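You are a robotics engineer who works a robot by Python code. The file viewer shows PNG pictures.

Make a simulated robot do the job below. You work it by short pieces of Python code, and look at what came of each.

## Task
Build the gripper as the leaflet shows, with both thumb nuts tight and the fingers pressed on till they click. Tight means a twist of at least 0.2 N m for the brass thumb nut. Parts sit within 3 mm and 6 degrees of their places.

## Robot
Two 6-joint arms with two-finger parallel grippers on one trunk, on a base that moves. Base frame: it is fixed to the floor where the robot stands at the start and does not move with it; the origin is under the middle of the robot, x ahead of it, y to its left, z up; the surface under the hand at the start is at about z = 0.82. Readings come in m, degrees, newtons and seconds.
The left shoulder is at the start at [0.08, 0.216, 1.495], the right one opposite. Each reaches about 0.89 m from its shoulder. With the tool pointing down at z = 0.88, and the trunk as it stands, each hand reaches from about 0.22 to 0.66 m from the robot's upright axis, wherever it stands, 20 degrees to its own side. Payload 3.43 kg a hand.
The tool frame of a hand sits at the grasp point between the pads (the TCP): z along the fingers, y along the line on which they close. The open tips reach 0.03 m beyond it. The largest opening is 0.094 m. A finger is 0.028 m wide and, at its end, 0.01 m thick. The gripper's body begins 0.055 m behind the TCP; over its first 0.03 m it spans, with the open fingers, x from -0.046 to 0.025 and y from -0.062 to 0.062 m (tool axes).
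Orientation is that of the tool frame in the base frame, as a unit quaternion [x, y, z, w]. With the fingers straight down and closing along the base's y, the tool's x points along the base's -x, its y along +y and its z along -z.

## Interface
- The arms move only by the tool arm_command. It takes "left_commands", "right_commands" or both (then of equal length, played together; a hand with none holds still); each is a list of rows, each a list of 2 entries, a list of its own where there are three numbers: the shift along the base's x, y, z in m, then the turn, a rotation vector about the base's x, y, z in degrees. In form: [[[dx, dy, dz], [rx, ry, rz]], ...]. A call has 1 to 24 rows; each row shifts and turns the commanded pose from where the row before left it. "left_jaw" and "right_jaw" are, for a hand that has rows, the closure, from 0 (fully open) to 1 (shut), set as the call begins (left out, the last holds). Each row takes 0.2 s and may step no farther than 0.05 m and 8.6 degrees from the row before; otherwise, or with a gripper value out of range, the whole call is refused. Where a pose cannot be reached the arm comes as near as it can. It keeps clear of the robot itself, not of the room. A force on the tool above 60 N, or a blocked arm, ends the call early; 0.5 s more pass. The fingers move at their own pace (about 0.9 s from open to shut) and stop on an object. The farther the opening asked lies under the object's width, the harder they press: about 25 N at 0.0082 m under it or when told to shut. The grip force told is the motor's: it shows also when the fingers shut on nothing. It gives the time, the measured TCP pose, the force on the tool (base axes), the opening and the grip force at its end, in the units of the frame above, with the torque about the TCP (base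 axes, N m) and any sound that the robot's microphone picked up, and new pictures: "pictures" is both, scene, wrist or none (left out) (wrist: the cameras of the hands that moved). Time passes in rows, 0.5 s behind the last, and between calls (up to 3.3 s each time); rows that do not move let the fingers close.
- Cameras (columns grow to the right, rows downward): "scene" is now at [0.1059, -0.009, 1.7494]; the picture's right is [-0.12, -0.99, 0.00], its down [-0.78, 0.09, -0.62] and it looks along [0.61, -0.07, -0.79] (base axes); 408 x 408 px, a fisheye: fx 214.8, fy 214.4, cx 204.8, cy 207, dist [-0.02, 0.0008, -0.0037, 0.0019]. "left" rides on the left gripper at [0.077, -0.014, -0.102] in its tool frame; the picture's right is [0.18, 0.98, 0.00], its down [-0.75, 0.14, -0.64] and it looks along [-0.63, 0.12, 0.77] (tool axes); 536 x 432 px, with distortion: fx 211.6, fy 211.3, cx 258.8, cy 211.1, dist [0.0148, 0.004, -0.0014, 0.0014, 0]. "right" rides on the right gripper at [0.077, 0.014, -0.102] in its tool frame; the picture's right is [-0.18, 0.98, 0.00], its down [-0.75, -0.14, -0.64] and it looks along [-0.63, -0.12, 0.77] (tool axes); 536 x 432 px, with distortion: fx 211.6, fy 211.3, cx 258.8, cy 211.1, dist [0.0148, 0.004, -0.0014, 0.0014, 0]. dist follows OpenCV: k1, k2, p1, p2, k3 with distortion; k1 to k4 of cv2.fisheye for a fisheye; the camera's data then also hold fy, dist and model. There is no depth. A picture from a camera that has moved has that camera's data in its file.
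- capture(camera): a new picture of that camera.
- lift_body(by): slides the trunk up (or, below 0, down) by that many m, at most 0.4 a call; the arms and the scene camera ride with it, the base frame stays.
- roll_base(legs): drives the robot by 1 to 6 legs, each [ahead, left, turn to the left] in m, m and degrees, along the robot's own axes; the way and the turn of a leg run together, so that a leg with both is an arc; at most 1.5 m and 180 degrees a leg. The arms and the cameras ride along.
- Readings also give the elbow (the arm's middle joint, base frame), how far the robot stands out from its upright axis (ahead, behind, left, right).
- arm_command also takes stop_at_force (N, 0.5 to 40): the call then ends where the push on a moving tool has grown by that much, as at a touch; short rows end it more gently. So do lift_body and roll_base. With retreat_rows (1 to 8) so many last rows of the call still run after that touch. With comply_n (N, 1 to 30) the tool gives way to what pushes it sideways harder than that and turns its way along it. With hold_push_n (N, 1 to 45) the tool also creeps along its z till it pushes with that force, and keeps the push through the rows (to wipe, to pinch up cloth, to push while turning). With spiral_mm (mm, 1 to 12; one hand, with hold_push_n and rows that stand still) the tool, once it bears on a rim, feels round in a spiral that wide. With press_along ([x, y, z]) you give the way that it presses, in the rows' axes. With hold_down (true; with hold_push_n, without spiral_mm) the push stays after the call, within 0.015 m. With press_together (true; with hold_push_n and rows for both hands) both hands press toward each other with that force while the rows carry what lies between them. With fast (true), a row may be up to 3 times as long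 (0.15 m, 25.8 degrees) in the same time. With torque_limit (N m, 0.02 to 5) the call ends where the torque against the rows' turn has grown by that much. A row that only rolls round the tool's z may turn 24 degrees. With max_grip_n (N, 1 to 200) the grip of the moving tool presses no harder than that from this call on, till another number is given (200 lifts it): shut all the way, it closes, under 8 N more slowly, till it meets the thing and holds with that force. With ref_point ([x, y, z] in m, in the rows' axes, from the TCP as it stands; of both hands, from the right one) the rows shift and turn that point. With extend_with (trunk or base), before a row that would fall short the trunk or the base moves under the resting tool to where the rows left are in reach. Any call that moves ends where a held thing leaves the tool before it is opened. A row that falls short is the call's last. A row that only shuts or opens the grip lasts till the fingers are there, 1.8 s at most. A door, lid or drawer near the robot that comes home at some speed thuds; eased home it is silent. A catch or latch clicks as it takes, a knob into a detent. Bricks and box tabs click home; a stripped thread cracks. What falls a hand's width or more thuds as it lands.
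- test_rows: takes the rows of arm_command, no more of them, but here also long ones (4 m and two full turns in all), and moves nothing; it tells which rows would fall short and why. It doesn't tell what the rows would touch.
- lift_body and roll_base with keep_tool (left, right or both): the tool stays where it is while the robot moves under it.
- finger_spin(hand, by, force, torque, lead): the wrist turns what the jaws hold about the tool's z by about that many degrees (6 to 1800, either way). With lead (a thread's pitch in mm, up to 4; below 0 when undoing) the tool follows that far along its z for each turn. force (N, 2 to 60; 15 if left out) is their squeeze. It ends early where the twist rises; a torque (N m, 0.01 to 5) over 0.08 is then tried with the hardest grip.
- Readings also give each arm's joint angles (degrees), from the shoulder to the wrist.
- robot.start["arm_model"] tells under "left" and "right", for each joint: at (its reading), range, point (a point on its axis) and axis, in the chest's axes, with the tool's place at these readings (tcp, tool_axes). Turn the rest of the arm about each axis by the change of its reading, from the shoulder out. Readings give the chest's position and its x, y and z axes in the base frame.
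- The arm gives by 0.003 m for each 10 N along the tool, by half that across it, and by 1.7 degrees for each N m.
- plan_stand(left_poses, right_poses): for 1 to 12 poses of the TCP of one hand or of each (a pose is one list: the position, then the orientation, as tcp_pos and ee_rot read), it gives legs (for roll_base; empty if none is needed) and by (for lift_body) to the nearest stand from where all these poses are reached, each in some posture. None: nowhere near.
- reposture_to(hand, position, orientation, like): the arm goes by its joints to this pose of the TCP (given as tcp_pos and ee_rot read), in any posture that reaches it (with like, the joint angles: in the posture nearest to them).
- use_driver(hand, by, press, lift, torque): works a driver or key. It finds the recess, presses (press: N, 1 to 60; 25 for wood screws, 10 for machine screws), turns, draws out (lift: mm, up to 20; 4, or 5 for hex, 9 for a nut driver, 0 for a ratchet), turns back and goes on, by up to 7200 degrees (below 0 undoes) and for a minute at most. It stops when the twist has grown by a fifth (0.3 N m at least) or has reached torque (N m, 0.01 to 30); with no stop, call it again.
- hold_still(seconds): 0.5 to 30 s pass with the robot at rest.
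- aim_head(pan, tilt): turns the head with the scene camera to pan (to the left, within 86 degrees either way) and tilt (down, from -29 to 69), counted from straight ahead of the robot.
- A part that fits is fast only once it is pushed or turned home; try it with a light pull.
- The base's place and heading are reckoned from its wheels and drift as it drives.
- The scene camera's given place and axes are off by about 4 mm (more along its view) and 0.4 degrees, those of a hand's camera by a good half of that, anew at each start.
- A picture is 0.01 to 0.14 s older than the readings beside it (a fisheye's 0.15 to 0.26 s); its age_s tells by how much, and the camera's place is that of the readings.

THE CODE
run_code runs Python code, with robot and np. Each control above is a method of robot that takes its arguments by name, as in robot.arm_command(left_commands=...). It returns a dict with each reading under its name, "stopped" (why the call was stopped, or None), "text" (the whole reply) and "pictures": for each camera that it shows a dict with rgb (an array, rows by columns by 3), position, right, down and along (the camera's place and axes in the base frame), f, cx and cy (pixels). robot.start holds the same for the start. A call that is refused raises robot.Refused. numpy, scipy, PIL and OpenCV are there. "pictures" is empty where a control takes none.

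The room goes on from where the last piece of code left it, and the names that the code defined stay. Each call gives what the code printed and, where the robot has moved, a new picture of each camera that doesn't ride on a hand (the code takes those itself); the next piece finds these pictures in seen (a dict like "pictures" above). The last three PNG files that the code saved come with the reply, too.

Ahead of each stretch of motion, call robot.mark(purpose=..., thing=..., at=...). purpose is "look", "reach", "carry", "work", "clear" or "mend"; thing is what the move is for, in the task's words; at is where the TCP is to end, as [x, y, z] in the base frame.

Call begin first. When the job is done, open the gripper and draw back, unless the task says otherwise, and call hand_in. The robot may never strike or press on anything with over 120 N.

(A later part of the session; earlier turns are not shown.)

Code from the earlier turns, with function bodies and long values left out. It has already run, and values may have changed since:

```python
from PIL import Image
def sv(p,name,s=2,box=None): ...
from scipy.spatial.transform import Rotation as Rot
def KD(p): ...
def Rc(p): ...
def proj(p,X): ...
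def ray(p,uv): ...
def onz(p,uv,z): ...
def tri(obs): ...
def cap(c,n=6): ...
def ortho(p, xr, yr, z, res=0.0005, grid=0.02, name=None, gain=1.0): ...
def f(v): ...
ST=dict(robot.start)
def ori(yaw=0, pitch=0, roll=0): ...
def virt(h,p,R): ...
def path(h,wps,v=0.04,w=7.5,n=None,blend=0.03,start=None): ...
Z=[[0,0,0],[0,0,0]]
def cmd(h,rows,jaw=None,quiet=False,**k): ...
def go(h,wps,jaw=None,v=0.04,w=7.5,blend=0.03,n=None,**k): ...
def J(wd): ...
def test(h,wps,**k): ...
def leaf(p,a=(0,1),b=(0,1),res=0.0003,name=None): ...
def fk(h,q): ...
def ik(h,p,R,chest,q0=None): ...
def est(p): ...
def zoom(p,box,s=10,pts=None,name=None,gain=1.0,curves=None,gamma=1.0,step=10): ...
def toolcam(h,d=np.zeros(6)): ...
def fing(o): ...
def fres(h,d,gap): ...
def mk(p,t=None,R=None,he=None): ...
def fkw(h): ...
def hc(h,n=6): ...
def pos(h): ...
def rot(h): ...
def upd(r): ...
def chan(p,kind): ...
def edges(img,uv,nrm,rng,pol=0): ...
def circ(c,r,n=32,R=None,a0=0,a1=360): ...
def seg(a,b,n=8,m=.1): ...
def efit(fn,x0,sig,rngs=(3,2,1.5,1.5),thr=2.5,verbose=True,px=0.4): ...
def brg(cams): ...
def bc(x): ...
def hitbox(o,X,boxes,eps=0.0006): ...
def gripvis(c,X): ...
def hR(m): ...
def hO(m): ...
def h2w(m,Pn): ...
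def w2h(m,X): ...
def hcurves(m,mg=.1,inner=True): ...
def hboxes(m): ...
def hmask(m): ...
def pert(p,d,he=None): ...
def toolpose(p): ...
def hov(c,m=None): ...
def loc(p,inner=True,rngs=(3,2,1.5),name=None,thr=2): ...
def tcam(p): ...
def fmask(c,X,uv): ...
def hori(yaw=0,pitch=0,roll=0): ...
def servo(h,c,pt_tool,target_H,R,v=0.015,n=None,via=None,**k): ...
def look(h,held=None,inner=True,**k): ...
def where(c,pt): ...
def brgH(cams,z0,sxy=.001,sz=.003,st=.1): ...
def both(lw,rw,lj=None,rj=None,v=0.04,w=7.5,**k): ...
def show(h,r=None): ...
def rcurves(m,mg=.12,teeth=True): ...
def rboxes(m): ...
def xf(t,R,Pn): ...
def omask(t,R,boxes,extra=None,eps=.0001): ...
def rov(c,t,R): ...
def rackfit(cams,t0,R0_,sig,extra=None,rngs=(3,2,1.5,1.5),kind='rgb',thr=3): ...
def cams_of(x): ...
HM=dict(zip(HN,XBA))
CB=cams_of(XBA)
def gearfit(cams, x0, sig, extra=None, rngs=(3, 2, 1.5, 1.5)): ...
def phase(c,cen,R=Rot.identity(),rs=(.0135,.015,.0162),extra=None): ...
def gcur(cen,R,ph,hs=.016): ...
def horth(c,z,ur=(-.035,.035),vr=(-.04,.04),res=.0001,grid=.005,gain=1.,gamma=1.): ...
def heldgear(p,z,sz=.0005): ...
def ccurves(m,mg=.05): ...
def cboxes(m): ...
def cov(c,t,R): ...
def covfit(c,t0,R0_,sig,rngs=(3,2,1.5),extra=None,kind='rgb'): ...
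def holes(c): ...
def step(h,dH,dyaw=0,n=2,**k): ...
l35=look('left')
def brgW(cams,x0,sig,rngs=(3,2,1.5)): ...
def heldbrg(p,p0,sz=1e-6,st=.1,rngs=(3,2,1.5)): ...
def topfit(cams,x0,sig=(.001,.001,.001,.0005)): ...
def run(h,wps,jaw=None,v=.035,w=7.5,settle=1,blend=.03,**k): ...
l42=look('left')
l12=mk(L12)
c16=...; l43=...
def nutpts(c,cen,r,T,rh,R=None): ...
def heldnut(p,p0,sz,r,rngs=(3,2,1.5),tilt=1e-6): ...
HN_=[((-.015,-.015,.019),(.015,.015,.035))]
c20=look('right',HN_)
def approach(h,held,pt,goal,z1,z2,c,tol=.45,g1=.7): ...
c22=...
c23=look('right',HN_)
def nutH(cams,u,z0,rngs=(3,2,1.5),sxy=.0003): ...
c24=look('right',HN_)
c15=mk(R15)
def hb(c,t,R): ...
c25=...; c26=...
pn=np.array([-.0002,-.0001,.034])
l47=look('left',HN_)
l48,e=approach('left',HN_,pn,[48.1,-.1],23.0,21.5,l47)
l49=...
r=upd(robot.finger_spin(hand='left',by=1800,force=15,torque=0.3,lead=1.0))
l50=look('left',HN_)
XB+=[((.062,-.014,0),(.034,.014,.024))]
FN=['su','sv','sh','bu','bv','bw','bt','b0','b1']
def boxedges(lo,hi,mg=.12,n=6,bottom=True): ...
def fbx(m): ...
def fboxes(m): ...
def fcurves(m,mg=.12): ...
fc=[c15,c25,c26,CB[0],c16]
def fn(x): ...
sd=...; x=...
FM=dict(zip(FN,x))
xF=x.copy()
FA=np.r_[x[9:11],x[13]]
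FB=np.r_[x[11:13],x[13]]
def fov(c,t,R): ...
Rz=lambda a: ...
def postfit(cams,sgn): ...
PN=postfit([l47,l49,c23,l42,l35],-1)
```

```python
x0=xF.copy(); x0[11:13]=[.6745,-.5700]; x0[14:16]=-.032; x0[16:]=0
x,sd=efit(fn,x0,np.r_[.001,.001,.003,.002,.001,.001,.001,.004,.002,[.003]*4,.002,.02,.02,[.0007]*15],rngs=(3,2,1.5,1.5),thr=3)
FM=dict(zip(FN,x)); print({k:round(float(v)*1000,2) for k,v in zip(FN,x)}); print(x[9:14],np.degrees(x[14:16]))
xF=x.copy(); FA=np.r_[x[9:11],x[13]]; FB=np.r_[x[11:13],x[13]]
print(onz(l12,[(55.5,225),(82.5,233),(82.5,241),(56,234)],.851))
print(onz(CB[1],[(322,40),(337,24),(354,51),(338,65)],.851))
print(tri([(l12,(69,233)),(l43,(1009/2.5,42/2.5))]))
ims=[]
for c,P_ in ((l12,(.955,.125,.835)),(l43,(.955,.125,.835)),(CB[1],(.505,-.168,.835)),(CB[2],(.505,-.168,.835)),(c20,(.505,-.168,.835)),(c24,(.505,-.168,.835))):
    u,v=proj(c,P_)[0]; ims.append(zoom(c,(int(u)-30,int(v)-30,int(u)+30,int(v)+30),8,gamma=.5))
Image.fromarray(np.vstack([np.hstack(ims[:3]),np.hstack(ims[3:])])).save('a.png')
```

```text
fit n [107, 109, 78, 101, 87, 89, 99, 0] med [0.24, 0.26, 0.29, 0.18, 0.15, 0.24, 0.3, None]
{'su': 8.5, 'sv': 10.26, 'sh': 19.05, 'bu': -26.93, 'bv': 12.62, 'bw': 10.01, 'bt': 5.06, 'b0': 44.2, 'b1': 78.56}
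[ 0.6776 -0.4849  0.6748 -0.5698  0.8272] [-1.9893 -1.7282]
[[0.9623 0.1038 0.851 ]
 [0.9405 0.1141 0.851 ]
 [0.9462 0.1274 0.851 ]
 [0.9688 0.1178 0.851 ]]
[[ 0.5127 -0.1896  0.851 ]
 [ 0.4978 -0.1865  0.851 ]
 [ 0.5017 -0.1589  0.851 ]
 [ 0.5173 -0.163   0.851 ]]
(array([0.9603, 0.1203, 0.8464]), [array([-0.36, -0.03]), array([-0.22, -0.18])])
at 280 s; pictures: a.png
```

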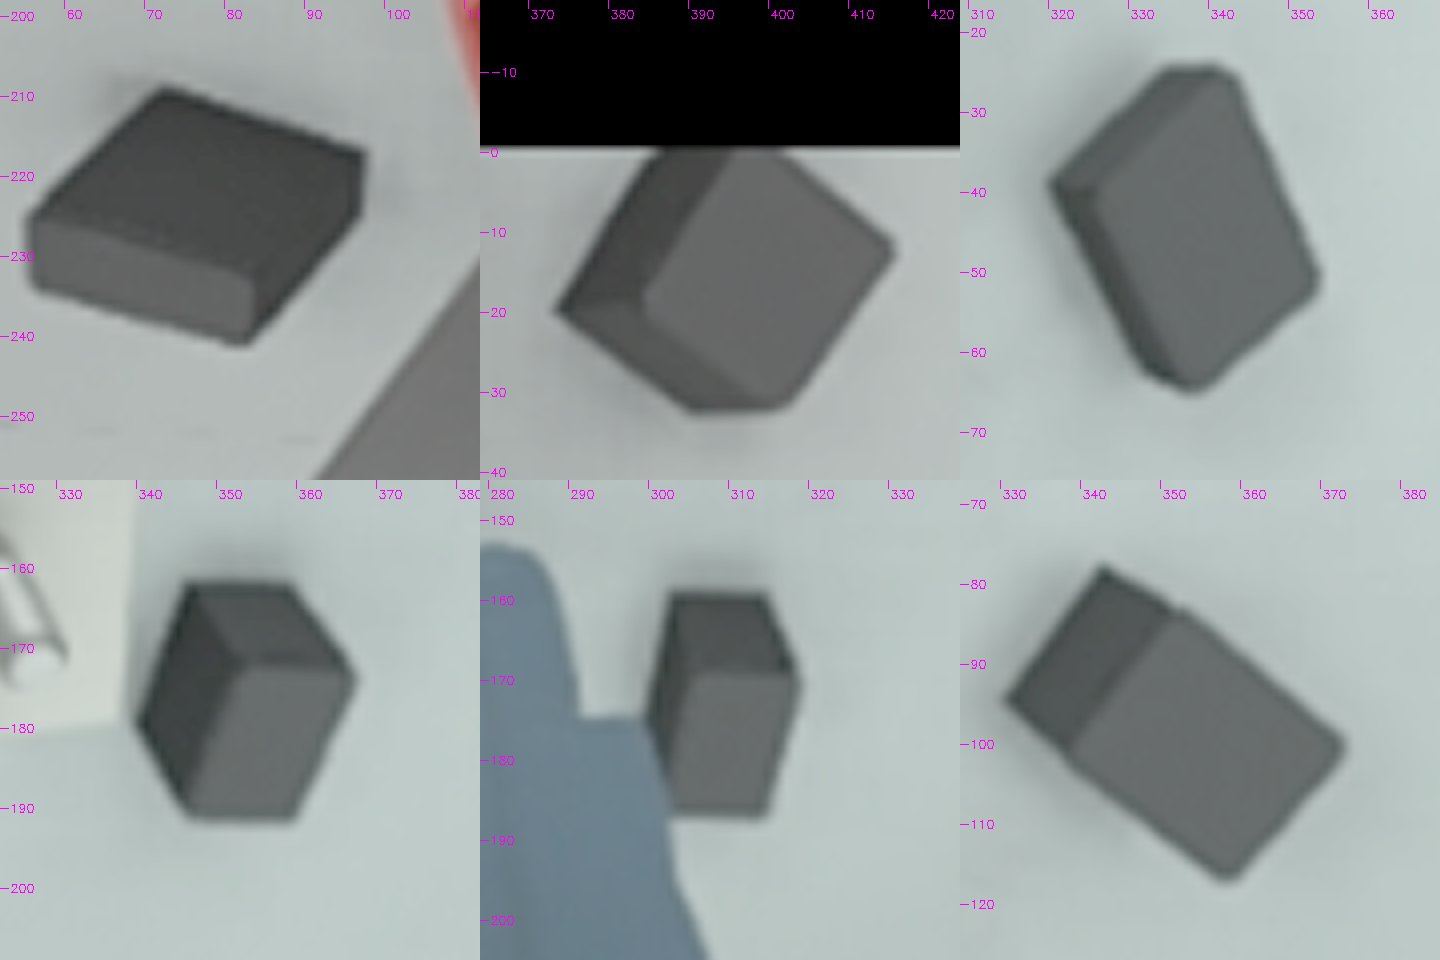

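```python
BLA=np.array([.6509,-.4714]); 
p=pos('left')
lw=[(p+[0,0,.06],None),((0.80,0.11,1.045),ori(-25))]
rw=[((0.64,-0.48,1.01),ori(70,4)),((BLA[0],BLA[1],0.953),ori(88.1))]
n_=max(len(path('left',lw)),len(path('right',rw)))
t=robot.test_rows(left_commands=path('left',lw,n=n_),right_commands=path('right',rw,n=n_)); print(t['text'])
if 'every row' in t['text']:
    robot.mark(purpose='reach',thing='finger',at=[BLA[0],BLA[1],0.904])
    both(lw,rw,rj=J(.036))
    R27=hc('right'); c27=mk(R27)
    def fingfit(cams,t0,R0_,sig,rngs=(3,2,1.5,1.5),kind='rgb',part=None,extra=None):
        C=fcurves(FM); P_=np.vstack(C if part is None else C[:12])
        def fn(x):
            t=t0+x[:3]; R=R0_*Rot.from_rotvec(x[3:]); return [(c,kind,xf(t,R,P_),omask(t,R,fboxes(FM),extra)) for c in cams]
        x,sd=efit(fn,np.zeros(6),sig,rngs=rngs,thr=3); print('  finger at',np.round((t0+x[:3])*1000,2),'rot',np.round(np.degrees(x[3:]),2),'sd',np.round(sd[:3]*1000,2),np.round(np.degrees(sd[3:]),2))
        return t0+x[:3],R0_*Rot.from_rotvec(x[3:])
    tF,RF=fingfit([c27],FA,Rz(-.032),[.002,.002,.001,.02,.02,.02]); print(tF+RF.apply([FM['bu'],FM['bv'],.062]))
    zoom(c27,(170,0,330,200),5,gamma=.8,name='a.png',curves=fov(c27,tF,RF),step=20)
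```

```text
every row is in reach
left t 283.6 p [0.7995 0.1087 1.0463] ypr [-24.93  -0.15   0.23] F [-0.5, 0.1, -0.1] T [-0.01, 0.0, 0.04] open 0.0395 grip 0.0 q [1.1, 25.6, 0.0, 83.1, -0.1, -108.5, -26.1] stopped None
right t 283.6 p [ 0.6516 -0.4731  0.9529] ypr [87.89 -0.09 -0.06] F [0.6, 0.4, -0.1] T [0.03, -0.01, -0.02] open 0.0358 grip 0.0 q [21.7, 4.0, 0.0, 96.5, 0.1, -100.5, -109.5] stopped None
  tcp [ 0.6515 -0.4735  0.9525] cam [ 0.6514 -0.4714  0.9515] fk [ 0.6516 -0.4727  0.9534]
  fit n [104] med [0.23]
  finger at [ 678.61 -485.81  826.91] rot [-0.97 -0.44 -0.41] sd [0.18 0.16 0.59] [0.26 0.18 0.42]
[ 0.6518 -0.4711  0.8885]
at 284 s; pictures: scene, a.png
```

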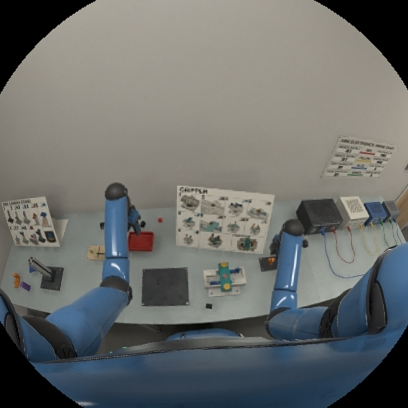

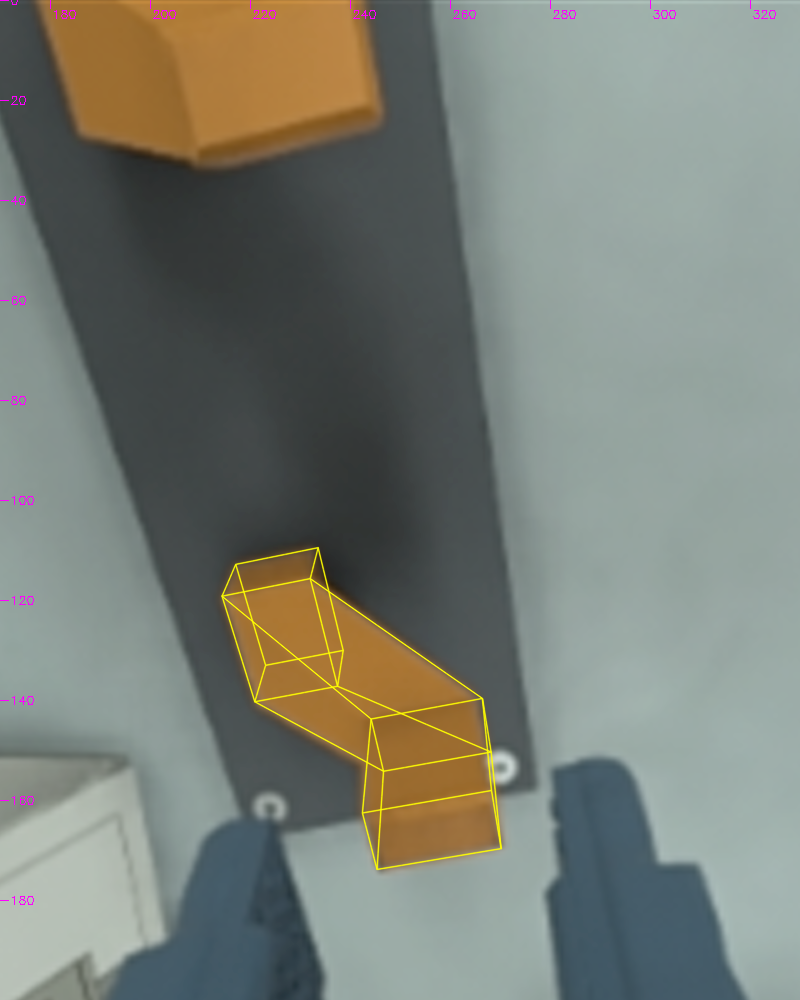

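```python
run('right',[((.6518,-.4715,.935),ori(88.1)),((.6518,-.4715,.904),None)],v=.016,blend=.008)
R28=hc('right'); c28=mk(R28)
tF,RF=fingfit([c28],tF,RF,[.002,.002,.001,.02,.02,.02]); print(c28['R'].inv().apply(tF+RF.apply([FM['bu'],FM['bv'],.062])-c28['t']))
cmd('right',[Z],jaw=1,max_grip_n=200)
R29=hc('right'); c29=mk(R29)
RFT=ori(90).inv()
tf,Rf=fingfit([tcam(R29)],c28['R'].inv().apply(tF-c28['t']),RFT,[.002,.002,.001,.03,.03,.03])
Image.fromarray(np.hstack([zoom(c28,(180,90,300,220),6,gamma=.8),zoom(c29,(180,90,300,220),6,gamma=.8,curves=fov(tcam(R29),tf,Rf))])).save('a.png')
```

```text
right t 284.9 p [ 0.6513 -0.4699  0.9034] ypr [88.29 -0.09 -0.06] F [0.3, 1.3, 0.6] T [0.0, 0.04, 0.0] open 0.0358 grip 0.1 q [21.3, 3.9, 0.0, 87.8, 0.1, -91.7, -109.6] stopped None
  tcp [ 0.6511 -0.4701  0.9026] cam [ 0.6512 -0.4698  0.9025] fk [ 0.6516 -0.4698  0.9042]
  fit n [99] med [0.24]
  finger at [ 678.23 -486.26  828.23] rot [-0.53  0.29  0.52] sd [0.14 0.12 0.38] [0.25 0.14 0.36]
[ 0.0014 -0.0003  0.0136]
right t 285.7 p [ 0.6533 -0.4701  0.9035] ypr [88.38 -0.05 -0.46] F [2.4, 0.3, 2.3] T [0.01, -0.23, 0.01] open 0.0197 grip 24.7 q [21.3, 3.9, 0.0, 88.0, 0.2, -91.4, -109.6] stopped None
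   extra {'left_mean force': [-0.05, -0.12, 0.1], 'right_mean force': [1.47, 0.22, 0.44]}
  tcp [ 0.6535 -0.4697  0.903 ] cam [ 0.6537 -0.4699  0.903 ] fk [ 0.6531 -0.4706  0.904 ]
  fit n [64] med [0.21]
  finger at [ 15.9  -23.54  75.28] rot [-1.56  3.32  1.35] sd [0.16 0.22 0.57] [0.29 0.32 0.48]
at 286 s; pictures: scene, a.png
```

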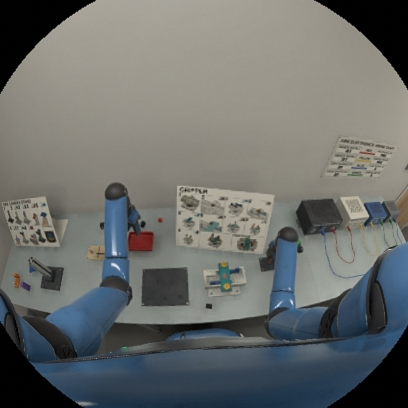

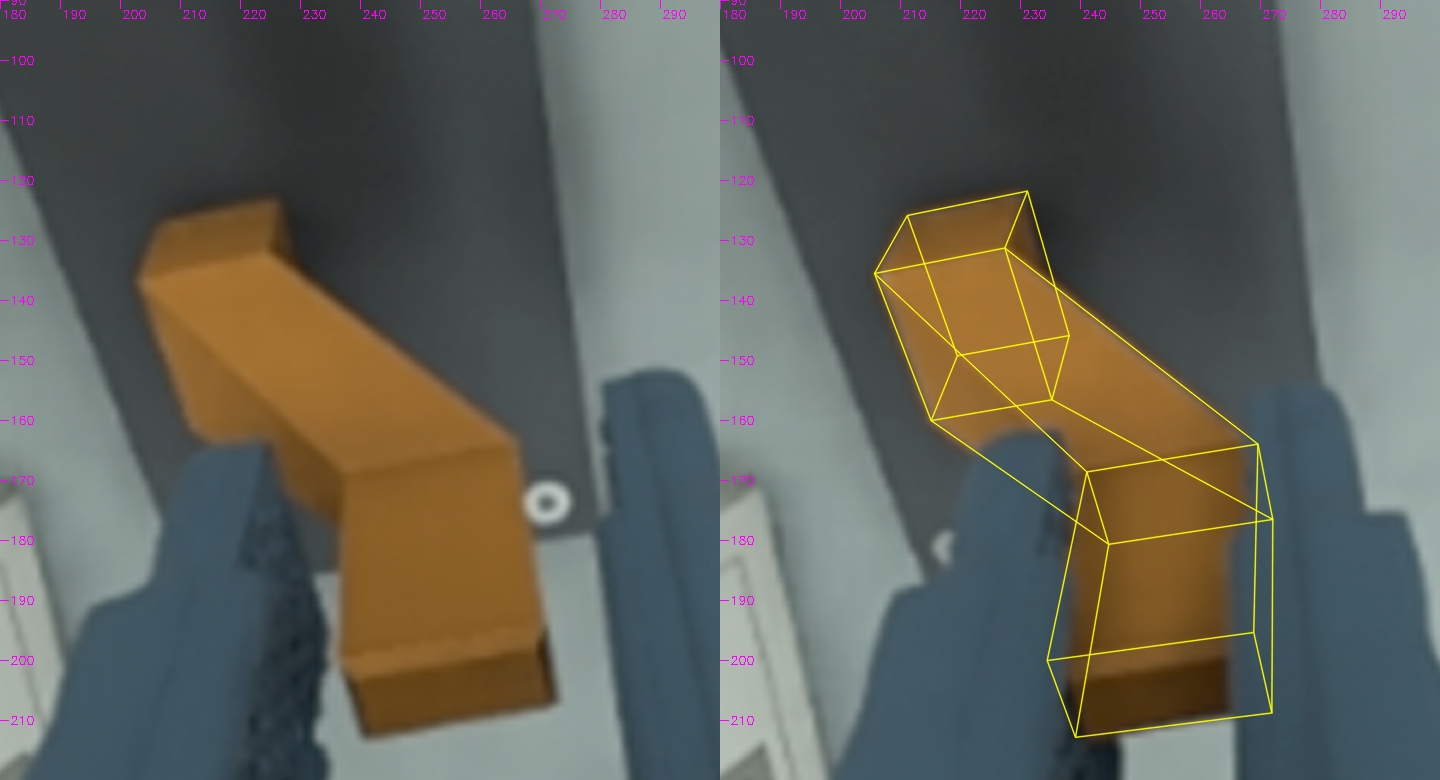

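```python
robot.mark(purpose='carry',thing='finger',at=h2w(HM,[0,-.04,.076]).tolist())
p=pos('right'); tg=h2w(HM,[.0245,-.0553,.028])-hori(90).apply(tf); print(tg)
rows=[[[.002,0,.003],[0,0,0]],[[.001,-.0003,.007],[0,0,0]],[[0,-.0003,.010],[0,0,0]],[[0,0,.012],[0,0,0]]]
st=np.array([.6513,-.4699,.9034])+np.sum([r_[0] for r_ in rows],0)
rows+=path('right',[(st+[0,0,.035],None),((0.63,-0.385,1.022),hori(90)),((tg[0],tg[1],1.022),None),(tg,None)],start=(st,ori(88.3)),v=.03,blend=.02)+[Z]
t=robot.test_rows(right_commands=rows); print(t['text'])
if 'every row' in t['text']:
    cmd('right',rows)
    HF=[((-.012,-.036,0),(.03,.012,.078))]
    c30=look('right',HF)
    tf,Rf=fingfit([tcam(c30)],tf,RFT,[.002,.002,.001,.03,.03,.03])
    zoom(c30,(150,40,370,230),6,gamma=.8,name='a.png',curves=fov(tcam(c30),tf,Rf)+hov(c30),step=20)
```

```text
[ 0.6062 -0.2869  1.0123]
every row is in reach
right t 288.9 p [ 0.6062 -0.2868  1.0108] ypr [88.28 -0.22  0.06] F [0.0, 0.4, -0.4] T [0.03, -0.06, -0.02] open 0.0196 grip 24.6 q [-8.2, -5.0, 0.0, 117.2, 0.2, -112.2, -80.0] stopped None
  tcp [ 0.606  -0.2865  1.011 ] cam [ 0.6082 -0.2872  1.0103] fk [ 0.6064 -0.287   1.0107]
  fit n [75] med [0.13]
  loc d [-0.06  0.12 -0.28  0.36  1.45  0.18] sd [0.19 0.22 0.5 ] tcp in H [  1.43 -39.27 101.41] ypr [90.21 -0.24  0.11]
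  fit n [57] med [0.27]
  finger at [ 16.25 -23.68  74.21] rot [-2.38 -0.24  2.06] sd [0.2  0.23 0.67] [0.37 0.3  0.55]
at 289 s; pictures: scene, a.png
```

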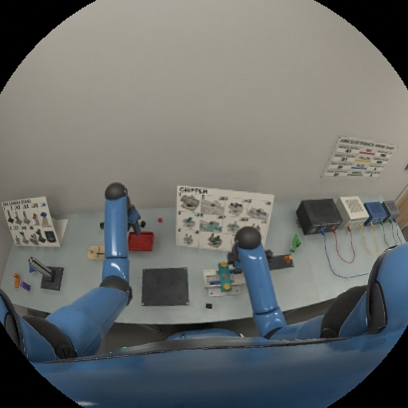

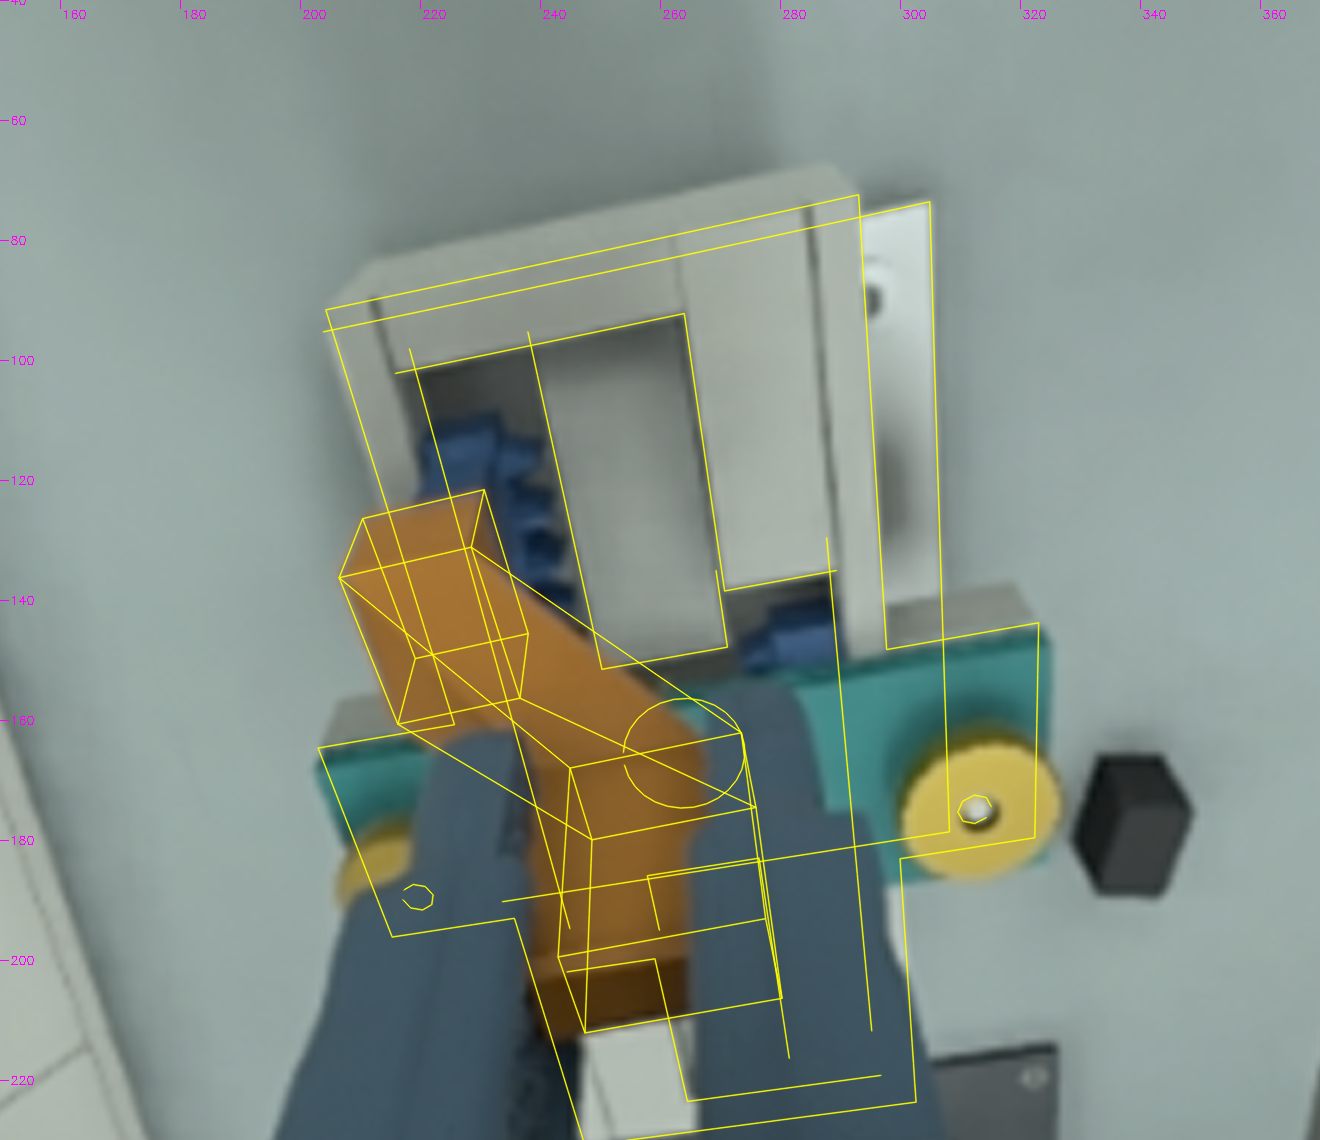

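```python
FN=['su','sv','sh','bu','bv','bw','bt','b0','b1','ch','ci']
FM.update(bu=-.024,bv=.0115,sh=.020,b0=.045,b1=.078,ch=.002,ci=.0008)
def fcurves(m,mg=.12):
    B=fbx(m); C=boxedges(*B[0],mg); E_=boxedges(*B[1],mg); C+=[E_[i] for i in range(12) if i%3]
    lo,hi=B[1][0]+m['ci'],B[1][1]-m['ci']; hi[2]=m['b1']+m['ch']; C+=boxedges(lo,hi,mg)[0::3]
    for i in (0,1):
        for j in (0,1): C.append(seg((B[0][i][0],B[0][j][1],m['sh']),(B[1][i][0],B[1][j][1],m['b0']),8,mg))
    return C
fc=[c27,c28,c15,c25,c26,CB[0]]; nF=len(FN)
def fn(x):
    m=dict(zip(FN,x)); o=[]; P_=np.vstack(fcurves(m)); B=fboxes(m)
    for k,c in enumerate(fc):
        for j in (0,1):
            if j==1 and k<3: continue
            q=x[nF+6*j:nF+6*j+6]; t=q[:3]+x[nF+18+3*k:nF+21+3*k]; R=Rz(-.032)*Rot.from_rotvec(q[3:]); o.append((c,'rgb',xf(t,R,P_),omask(t,R,B)))
    q=x[nF+12:nF+18]; R=RFT*Rot.from_rotvec(q[3:])
    for p_ in (R29,c30): o.append((tcam(p_),'rgb',xf(q[:3],R,P_),omask(q[:3],R,B)))
    return o
x0=np.r_[[FM[k] for k in FN],.6783,-.4857,.827,-.02,-.04,0,.6755,-.5705,.827,-.02,-.04,0,.0155,-.0237,.0755,-.02,0,0,np.zeros(18)]
sg=np.r_[.001,.001,.002,.0005,.001,.001,.001,.003,.002,.0003,.0004,[.002,.002,.001,.02,.02,.02]*2,.002,.001,.001,.02,.01,.02,[.0006]*18]
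x,sd=efit(fn,x0,sg,rngs=(3,2,1.5,1.2),thr=2.5)
FM=dict(zip(FN,x)); print({k:round(float(v)*1000,2) for k,v in zip(FN,x)})
for j in range(3): q=x[nF+6*j:nF+6*j+6]; s_=sd[nF+6*j:nF+6*j+6]; print(q[:3]*1000,np.degrees(q[3:]),s_[:3]*1000,np.degrees(s_[3:]))
print(x[nF+18:].reshape(-1,3)*1000)
xF=x.copy(); q=x[nF+12:nF+18]; tf=q[:3].copy(); Rf=RFT*Rot.from_rotvec(q[3:])
q=x[nF:nF+6]
Image.fromarray(np.hstack([zoom(c28,(190,105,290,220),7,gamma=.8,curves=fov(c28,q[:3]+x[nF+21:nF+24],Rz(-.032)*Rot.from_rotvec(q[3:]))),zoom(c30,(190,105,290,220),7,gamma=.8,curves=fov(tcam(c30),tf,Rf))])).save('a.png')
print(where(c30,tf),np.degrees((hR(HM).inv()*c30['R']*Rf).as_rotvec()))
```

```text
fit n [105, 111, 109, 106, 75, 107, 92, 95, 105, 69, 69] med [0.11, 0.12, 0.09, 0.16, 0.15, 0.14, 0.13, 0.1, 0.16, 0.14, 0.18]
{'su': 8.4, 'sv': 10.28, 'sh': 20.34, 'bu': -23.95, 'bv': 12.78, 'bw': 10.02, 'bt': 5.03, 'b0': 45.47, 'b1': 79.97, 'ch': 2.04, 'ci': 0.06}
[ 678.3981 -485.1625  826.8717] [ 0.2514 -3.1578 -0.2134] [0.3181 0.2567 0.4513] [0.129  0.1195 0.1761]
[ 675.9001 -570.2186  826.6436] [ 0.1948 -3.296   0.0153] [0.3653 0.3071 0.491 ] [0.1931 0.1716 0.3069]
[ 15.4508 -24.2998  76.2917] [-0.2984 -0.2118  0.7821] [0.1654 0.1585 0.5221] [0.2667 0.237  0.3133]
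[[ 0.5503 -0.5949  0.5723]
 [ 0.5322 -0.6889  0.9093]
 [-0.1935 -0.5103 -0.4682]
 [-0.889   1.6775 -0.6355]
 [-0.1392 -0.186  -0.2149]
 [ 0.1839  0.3763 -0.3375]]
[ 25.63 -54.31  25.01] [-0.0588 -0.1011  0.9969]
at 289 s; pictures: a.png
```

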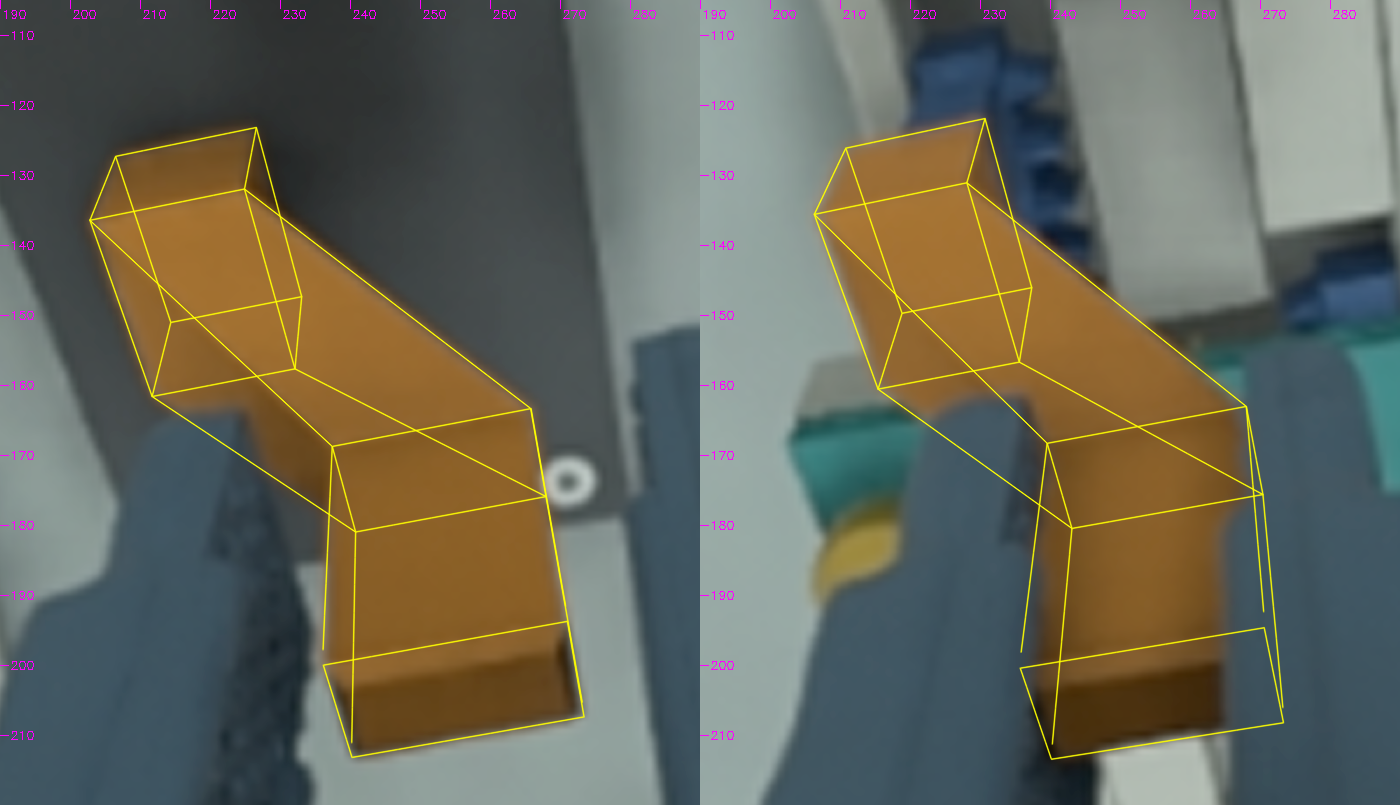

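```python
step('right',[-0.7,-0.6,-2.5],-0.7,n=2)
c31=look('right',HF); w=where(c31,tf); print(w,np.degrees((hR(HM).inv()*c31['R']*Rf).as_rotvec())); e=np.array([24.5,-55.35])-w[:2]
if np.linalg.norm(e)>.45:
    step('right',[*(e*.85),min(0,21-w[2])],n=1); c31=look('right',HF); w=where(c31,tf); print(w); e=np.array([24.5,-55.35])-w[:2]
if np.linalg.norm(e)<0.9:
    r=cmd('right',[[hR(HM).apply([*(e*.0006),-.001]).tolist(),[0,0,0]]]+[[[0,0,-0.001],[0,0,0]]]*5+[[[0,0,-0.0015],[0,0,0]]]*12,stop_at_force=4)
    c32=look('right',HF); print(where(c32,tf))
    fingfit([tcam(c32)],tf,Rf,[.001,.001,.001,.01,.01,.01],rngs=(2,1.5))
    zoom(c32,(170,80,340,230),6,gamma=.8,name='a.png',step=20)
```

```text
right t 289.8 p [ 0.605  -0.288   1.0094] ypr [87.28 -0.22 -0.02] F [0.5, 0.0, -0.1] T [0.01, 0.0, 0.03] open 0.0196 grip 25.0 q [-8.1, -5.3, 0.0, 117.1, 0.2, -111.8, -79.0] stopped None
  tcp [ 0.6049 -0.2882  1.0102] cam [ 0.6061 -0.2868  1.0084] fk [ 0.6051 -0.2877  1.0085]
  fit n [78] med [0.11]
  loc d [ 0.37  0.25 -0.27  0.58  1.95  0.28] sd [0.19 0.21 0.43] tcp in H [  0.4  -39.86  99.67] ypr [89.18 -0.24  0.1 ]
[ 24.34 -55.33  23.27] [-0.0589 -0.1093 -0.0413]
right t 294.0 p [ 0.6055 -0.2875  0.9875] ypr [87.36 -0.31 -0.01] F [-2.1, -1.0, 1.7] T [0.09, 0.0, 0.01] open 0.0196 grip 25.0 q [-8.1, -6.0, 0.0, 113.9, 0.4, -107.9, -79.1] stopped stopped in row 18 (right hand): the force on the tool changed by as much as was asked; the commanded pose now lies on the row's line, as far along as the tool got
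   extra {'heard': 'snap'}
  tcp [ 0.6057 -0.288   0.9875] cam [ 0.6047 -0.2867  0.988 ] fk [ 0.6054 -0.287   0.9874]
  fit n [70] med [0.13]
  loc d [0.4  0.01 0.25 0.59 1.46 0.76] sd [0.16 0.18 0.39] tcp in H [  0.42 -39.66  78.88] ypr [89.27 -0.36  0.1 ]
[ 24.4  -54.93   2.45]
  fit n [67] med [0.15]
  finger at [ 15.31 -24.14  77.14] rot [-0.28  0.25 -0.1 ] sd [0.16 0.18 0.54] [0.26 0.23 0.33]
at 294 s; pictures: scene, a.png
```

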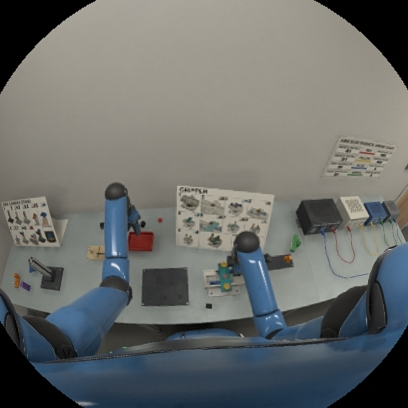

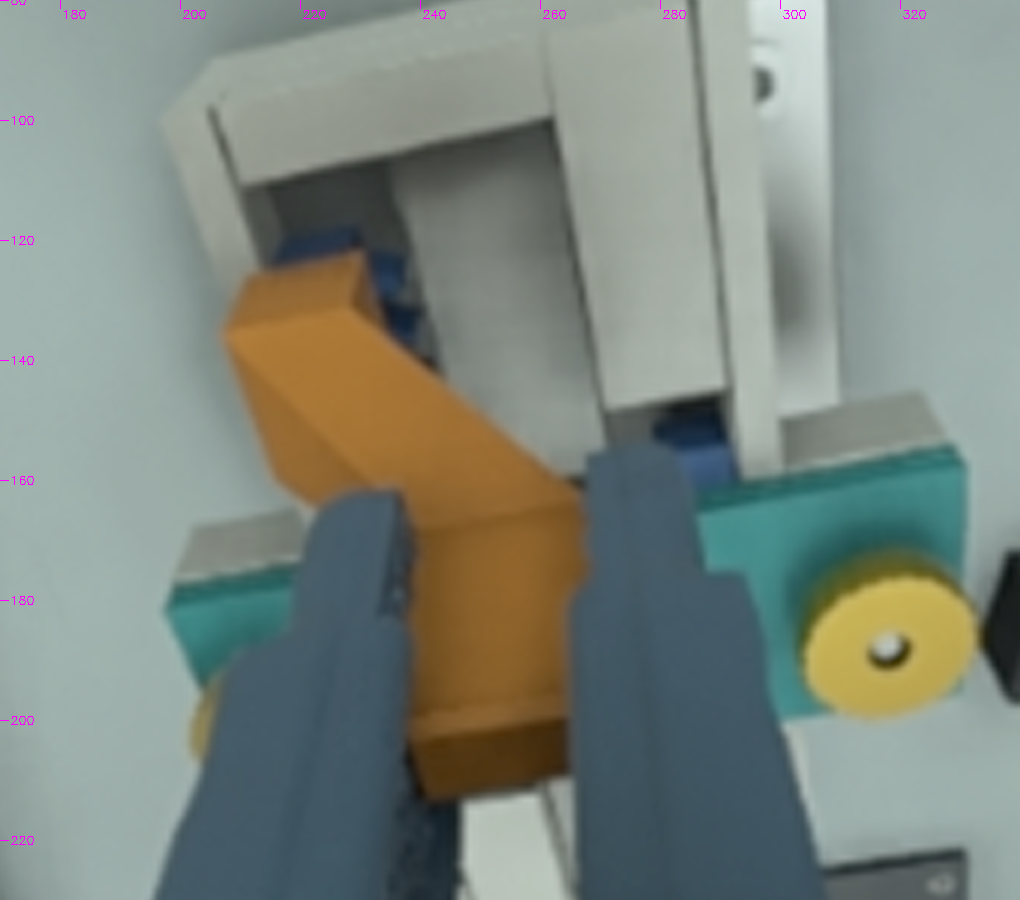

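```python
robot.mark(purpose='work',thing='finger',at=pos('right').tolist())
r=cmd('right',[[[0,0,-0.0008],[0,0,0]]]*10,stop_at_force=12)
c33=look('right',HF); print(where(c33,tf))
r=cmd('right',[[[0,0,0.0008],[0,0,0]]]*10,stop_at_force=5)
c34=look('right',HF); print(where(c34,tf))
fingfit([tcam(c34)],tf,Rf,[.001,.001,.001,.01,.01,.01],rngs=(2,1.5))
Image.fromarray(np.hstack([zoom(c,(190,95,300,220),6,gamma=.7,step=20) for c in (c33,c34)])).save('a.png')
```

```text
right t 296.3 p [ 0.6057 -0.2873  0.9879] ypr [87.28 -0.51  0.08] F [-1.8, 0.9, 1.3] T [0.03, 0.11, -0.02] open 0.0196 grip 24.8 q [-8.0, -6.0, 0.0, 113.9, 0.5, -107.9, -79.1] stopped stopped in row 9 (right hand): the force on the tool changed by as much as was asked; the commanded pose now lies on the row's line, as far along as the tool got
  tcp [ 0.6059 -0.2879  0.9874] cam [ 0.6061 -0.2868  0.9878] fk [ 0.6055 -0.2868  0.9883]
  fit n [72] med [0.13]
  loc d [ 0.18 -0.07 -0.17  0.27  1.4   0.95] sd [0.16 0.18 0.37] tcp in H [  0.64 -39.61  78.79] ypr [89.23 -0.53  0.14]
[ 24.55 -54.68   2.3 ]
right t 297.8 p [ 0.6059 -0.2879  0.9884] ypr [87.31  0.01  0.12] F [-0.8, 0.3, 0.1] T [-0.04, 0.03, 0.01] open 0.0196 grip 25.0 q [-8.2, -5.9, 0.0, 113.9, 0.0, -108.1, -79.1] stopped stopped in row 5 (right hand): the force on the tool changed by as much as was asked; the commanded pose now lies on the row's line, as far along as the tool got
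  tcp [ 0.606  -0.2884  0.988 ] cam [ 0.6059 -0.2877  0.9882] fk [ 0.6058 -0.2874  0.9888]
  fit n [65] med [0.11]
  loc d [ 0.06 -0.05 -0.04  0.29  0.58  0.3 ] sd [0.16 0.19 0.46] tcp in H [  0.69 -40.24  79.47] ypr [89.22 -0.04  0.16]
[ 24.57 -55.96   3.1 ]
  fit n [67] med [0.18]
  finger at [ 15.25 -24.05  77.16] rot [-0.2   0.37 -0.11] sd [0.16 0.18 0.55] [0.27 0.23 0.34]
at 298 s; pictures: scene, a.png
```

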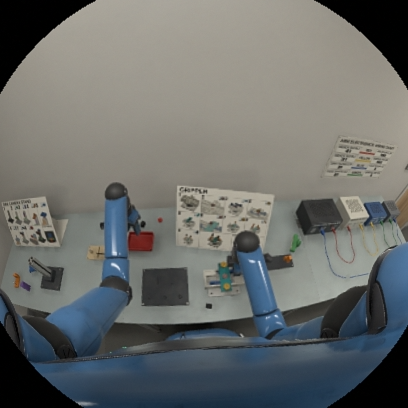

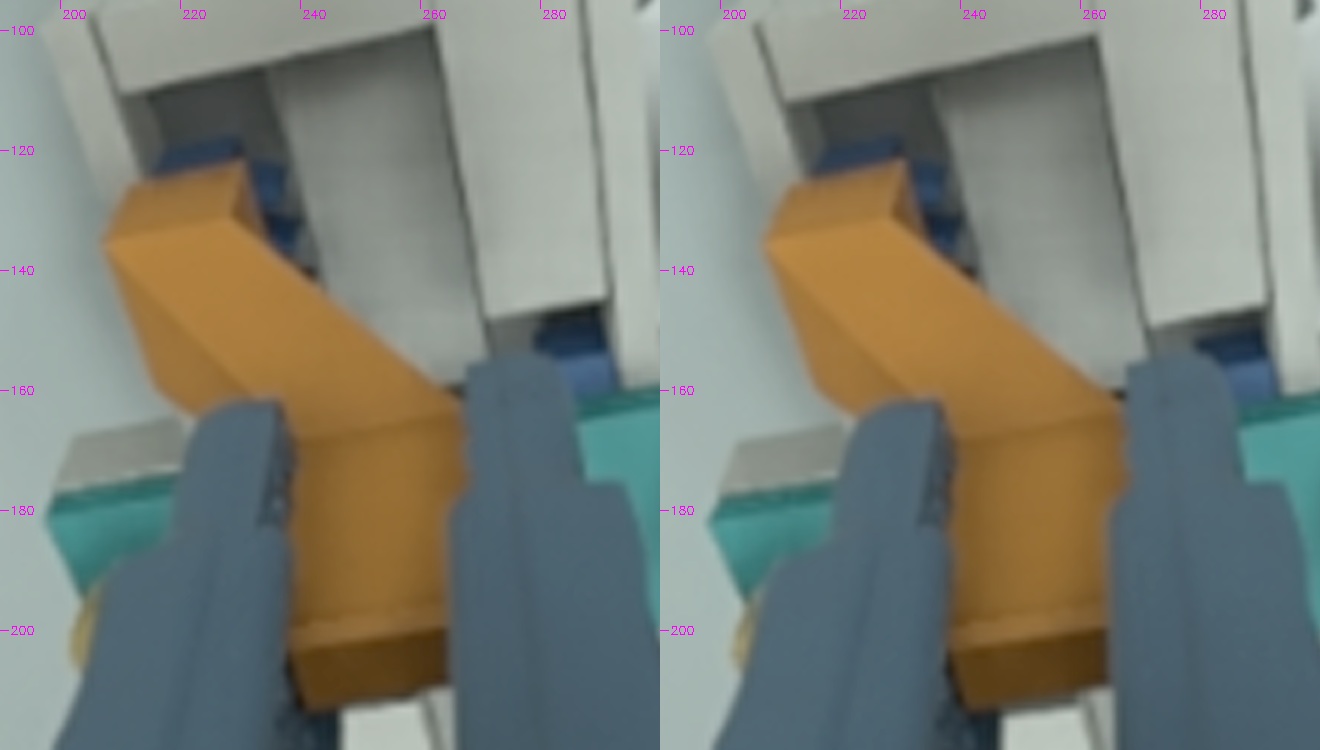

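```python
p=pos('right')
robot.mark(purpose='clear',thing='finger',at=(p+[0,-.05,.02]).tolist())
cmd('right',[[[0,0.0005,-0.0005],[0,0,0]],Z,Z],jaw=J(.036))
c35=look('right',HF)
t_,R_=fingfit([c35],h2w(HM,[.0245,-.0553,.002]),hR(HM),[.001,.002,.001,.03,.03,.02]); print('A in H',w2h(HM,t_)*1000)
q=xF[nF+6:nF+12]; tB=q[:3]+[.0005,-.0006,.0005]; RB_=Rz(-.032)*Rot.from_rotvec(q[3:]); BLB=tB+RB_.apply([FM['bu'],FM['bv'],.062]); print(BLB)
robot.mark(purpose='reach',thing='finger',at=[BLB[0],BLB[1],0.904])
p=pos('right')
run('right',[(p+hR(HM).apply([0,-.045,.02]),None),((BLB[0],BLB[1]+.01,0.99),ori(88.1)),((BLB[0]+.002,BLB[1],0.953),None)],v=.032,blend=.015)
R36=hc('right'); c36=mk(R36)
tB,RB_=fingfit([c36],tB,RB_,[.002,.002,.001,.005,.005,.01]); BLB=tB+RB_.apply([FM['bu'],FM['bv'],.062]); print(BLB)
zoom(c36,(150,60,370,250),4,gamma=.8,name='a.png',curves=fov(c36,tB,RB_),step=20)
```

```text
right t 298.9 p [ 0.6063 -0.2864  0.9882] ypr [87.26  0.01  0.13] F [0.2, 0.7, -0.4] T [0.01, -0.01, 0.01] open 0.0365 grip 0.1 q [-8.3, -5.8, 0.0, 113.8, 0.0, -108.1, -78.9] stopped None
   extra {'left_mean force': [0.44, 0.17, 0.11], 'right_mean force': [-0.02, 0.05, 0.1]}
  tcp [ 0.606  -0.2861  0.9876] cam [ 0.6061 -0.2881  0.9885] fk [ 0.6065 -0.2868  0.9888]
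  fit n [78] med [0.16]
  loc d [ 0.56  0.23 -0.17  0.15  1.47 -0.14] sd [0.15 0.18 0.4 ] tcp in H [  1.55 -39.15  79.27] ypr [89.15  0.02  0.2 ]
  fit n [116] med [0.2]
  finger at [ 628.89 -303.4   910.63] rot [ 0.08  0.35 -0.1 ] sd [0.12 0.12 0.33] [0.22 0.13 0.33]
A in H [ 24.1311 -55.127    1.6424]
[ 0.6493 -0.5574  0.8877]
right t 301.5 p [ 0.6511 -0.5588  0.9525] ypr [88.39 -0.05 -0.18] F [-0.4, 0.4, -0.4] T [0.0, -0.02, 0.01] open 0.0365 grip 0.1 q [32.7, 10.3, 0.0, 88.6, 0.2, -98.8, -121.0] stopped None
  tcp [ 0.6509 -0.559   0.9521] cam [ 0.6512 -0.5581  0.9523] fk [ 0.6514 -0.5587  0.9529]
  fit n [100] med [0.07]
  finger at [ 675.58 -570.71  827.97] rot [-0.02  0.13 -0.26] sd [0.15 0.15 0.5 ] [0.17 0.13 0.32]
[ 0.6487 -0.5571  0.8886]
at 302 s; pictures: scene, a.png
```

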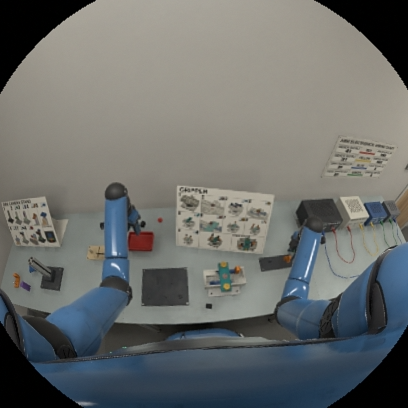

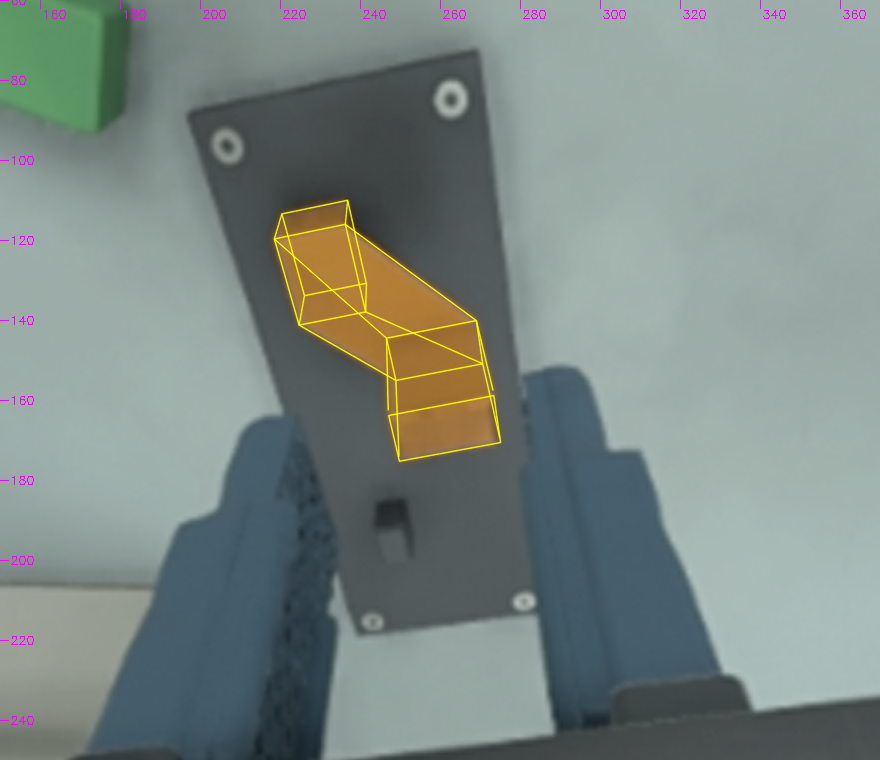

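```python
g=np.array([.6515,-.5580,.9045])
run('right',[(g+[0,0,.03],ori(88.1)),(g,None)],v=.016,blend=.008,settle=0)
cmd('right',[Z],jaw=1)
assert .017<ST['right_opening']<.022
robot.mark(purpose='carry',thing='finger',at=h2w(HM,[0,.04,.079]).tolist())
rows=[[[0,0,.003],[0,0,0]],[[0,0,.007],[0,0,0]],[[0,0,.010],[0,0,0]],[[0,0,.014],[0,0,0]],[[0,0,.02],[0,0,-5]],[[0.002,0.004,.015],[0,0,-7]]]
cmd('right',rows)
R37=hc('right'); tf,Rf=fingfit([tcam(R37)],np.array([.0135,-.024,.077]),RFT,[.002,.001,.001,.01,.005,.01],rngs=(4,3,2,1.5))
tg=h2w(HM,[-.0243,.0539,.0275])-hori(-90).apply(tf); print(tg)
wps=[((0.69,-0.42,1.035),ori(20)),((0.695,-0.27,1.035),ori(-35)),((0.655,-0.195,1.03),ori(-75)),((tg[0],tg[1],1.022),hori(-90)),(tg,None)]
XB+=[((-.011,-.066,0),(.033,-.036,.085))]
run('right',wps,v=.04,w=8.4,settle=0,blend=.04)
c38=look('right',HF)
tf,Rf=fingfit([tcam(c38)],tf,Rf,[.001,.001,.001,.01,.005,.01]); print(where(c38,tf),np.degrees((Rz(np.pi)*hR(HM).inv()*c38['R']*Rf).as_rotvec()))
zoom(c38,(150,60,370,230),6,gamma=.8,name='a.png',curves=fov(tcam(c38),tf,Rf)+rov(c38,h2w(HM,PN/1000),hR(HM)*Rz(np.pi/2))[:17],step=20)
```

```text
right t 302.9 p [ 0.6516 -0.557   0.904 ] ypr [87.83 -0.13 -0.09] F [-0.4, 0.2, 0.1] T [-0.01, -0.01, 0.0] open 0.0365 grip 0.1 q [32.6, 10.4, 0.0, 79.7, 0.2, -90.1, -120.3] stopped None
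right t 303.7 p [ 0.6517 -0.5572  0.9044] ypr [87.88 -0.1  -0.22] F [0.7, -0.7, 1.2] T [-0.05, -0.02, -0.03] open 0.0194 grip 25.0 q [32.5, 10.4, 0.0, 79.8, 0.2, -90.1, -120.3] stopped None
   extra {'left_mean force': [-0.14, 0.07, -0.01], 'right_mean force': [0.11, -0.18, 0.3]}
right t 305.3 p [ 0.6534 -0.5515  0.9753] ypr [75.85  0.   -0.  ] F [-0.3, 0.1, 0.2] T [-0.02, -0.02, 0.02] open 0.0194 grip 25.2 q [31.7, 10.3, 0.0, 92.5, 0.0, -102.8, -107.4] stopped None
  tcp [ 0.6524 -0.5513  0.9751] cam [ 0.654  -0.5515  0.9744] fk [ 0.6543 -0.5517  0.9755]
  fit n [70] med [0.16]
  finger at [ 12.55 -23.94  77.35] rot [-0.23  0.09  0.47] sd [0.15 0.16 0.51] [0.28 0.2  0.32]
[ 0.6075 -0.2062  1.0138]
right t 310.2 p [ 0.6061 -0.2083  1.0124] ypr [-91.65   0.27  -0.25] F [0.4, 0.6, 0.2] T [0.01, -0.01, -0.01] open 0.0194 grip 25.2 q [-21.7, -1.8, 0.0, 114.0, 0.4, -112.3, 113.6] stopped None
  tcp [ 0.6055 -0.2092  1.0113] cam [ 0.6083 -0.2079  1.0123] fk [ 0.6066 -0.2073  1.0134]
  fit n [69] med [0.12]
  loc d [-0.97 -0.1  -0.12  0.13  1.03  0.52] sd [0.21 0.21 0.46] tcp in H [ -2.05  39.44 103.52] ypr [-89.74   0.29  -0.29]
  fit n [60] med [0.12]
  finger at [ 12.53 -23.72  77.2 ] rot [-0.    0.05  0.07] sd [0.15 0.16 0.5 ] [0.31 0.2  0.35]
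[-26.22  52.25  26.51] [-0.5282 -0.1481  0.7964]
at 310 s; pictures: scene, a.png
```

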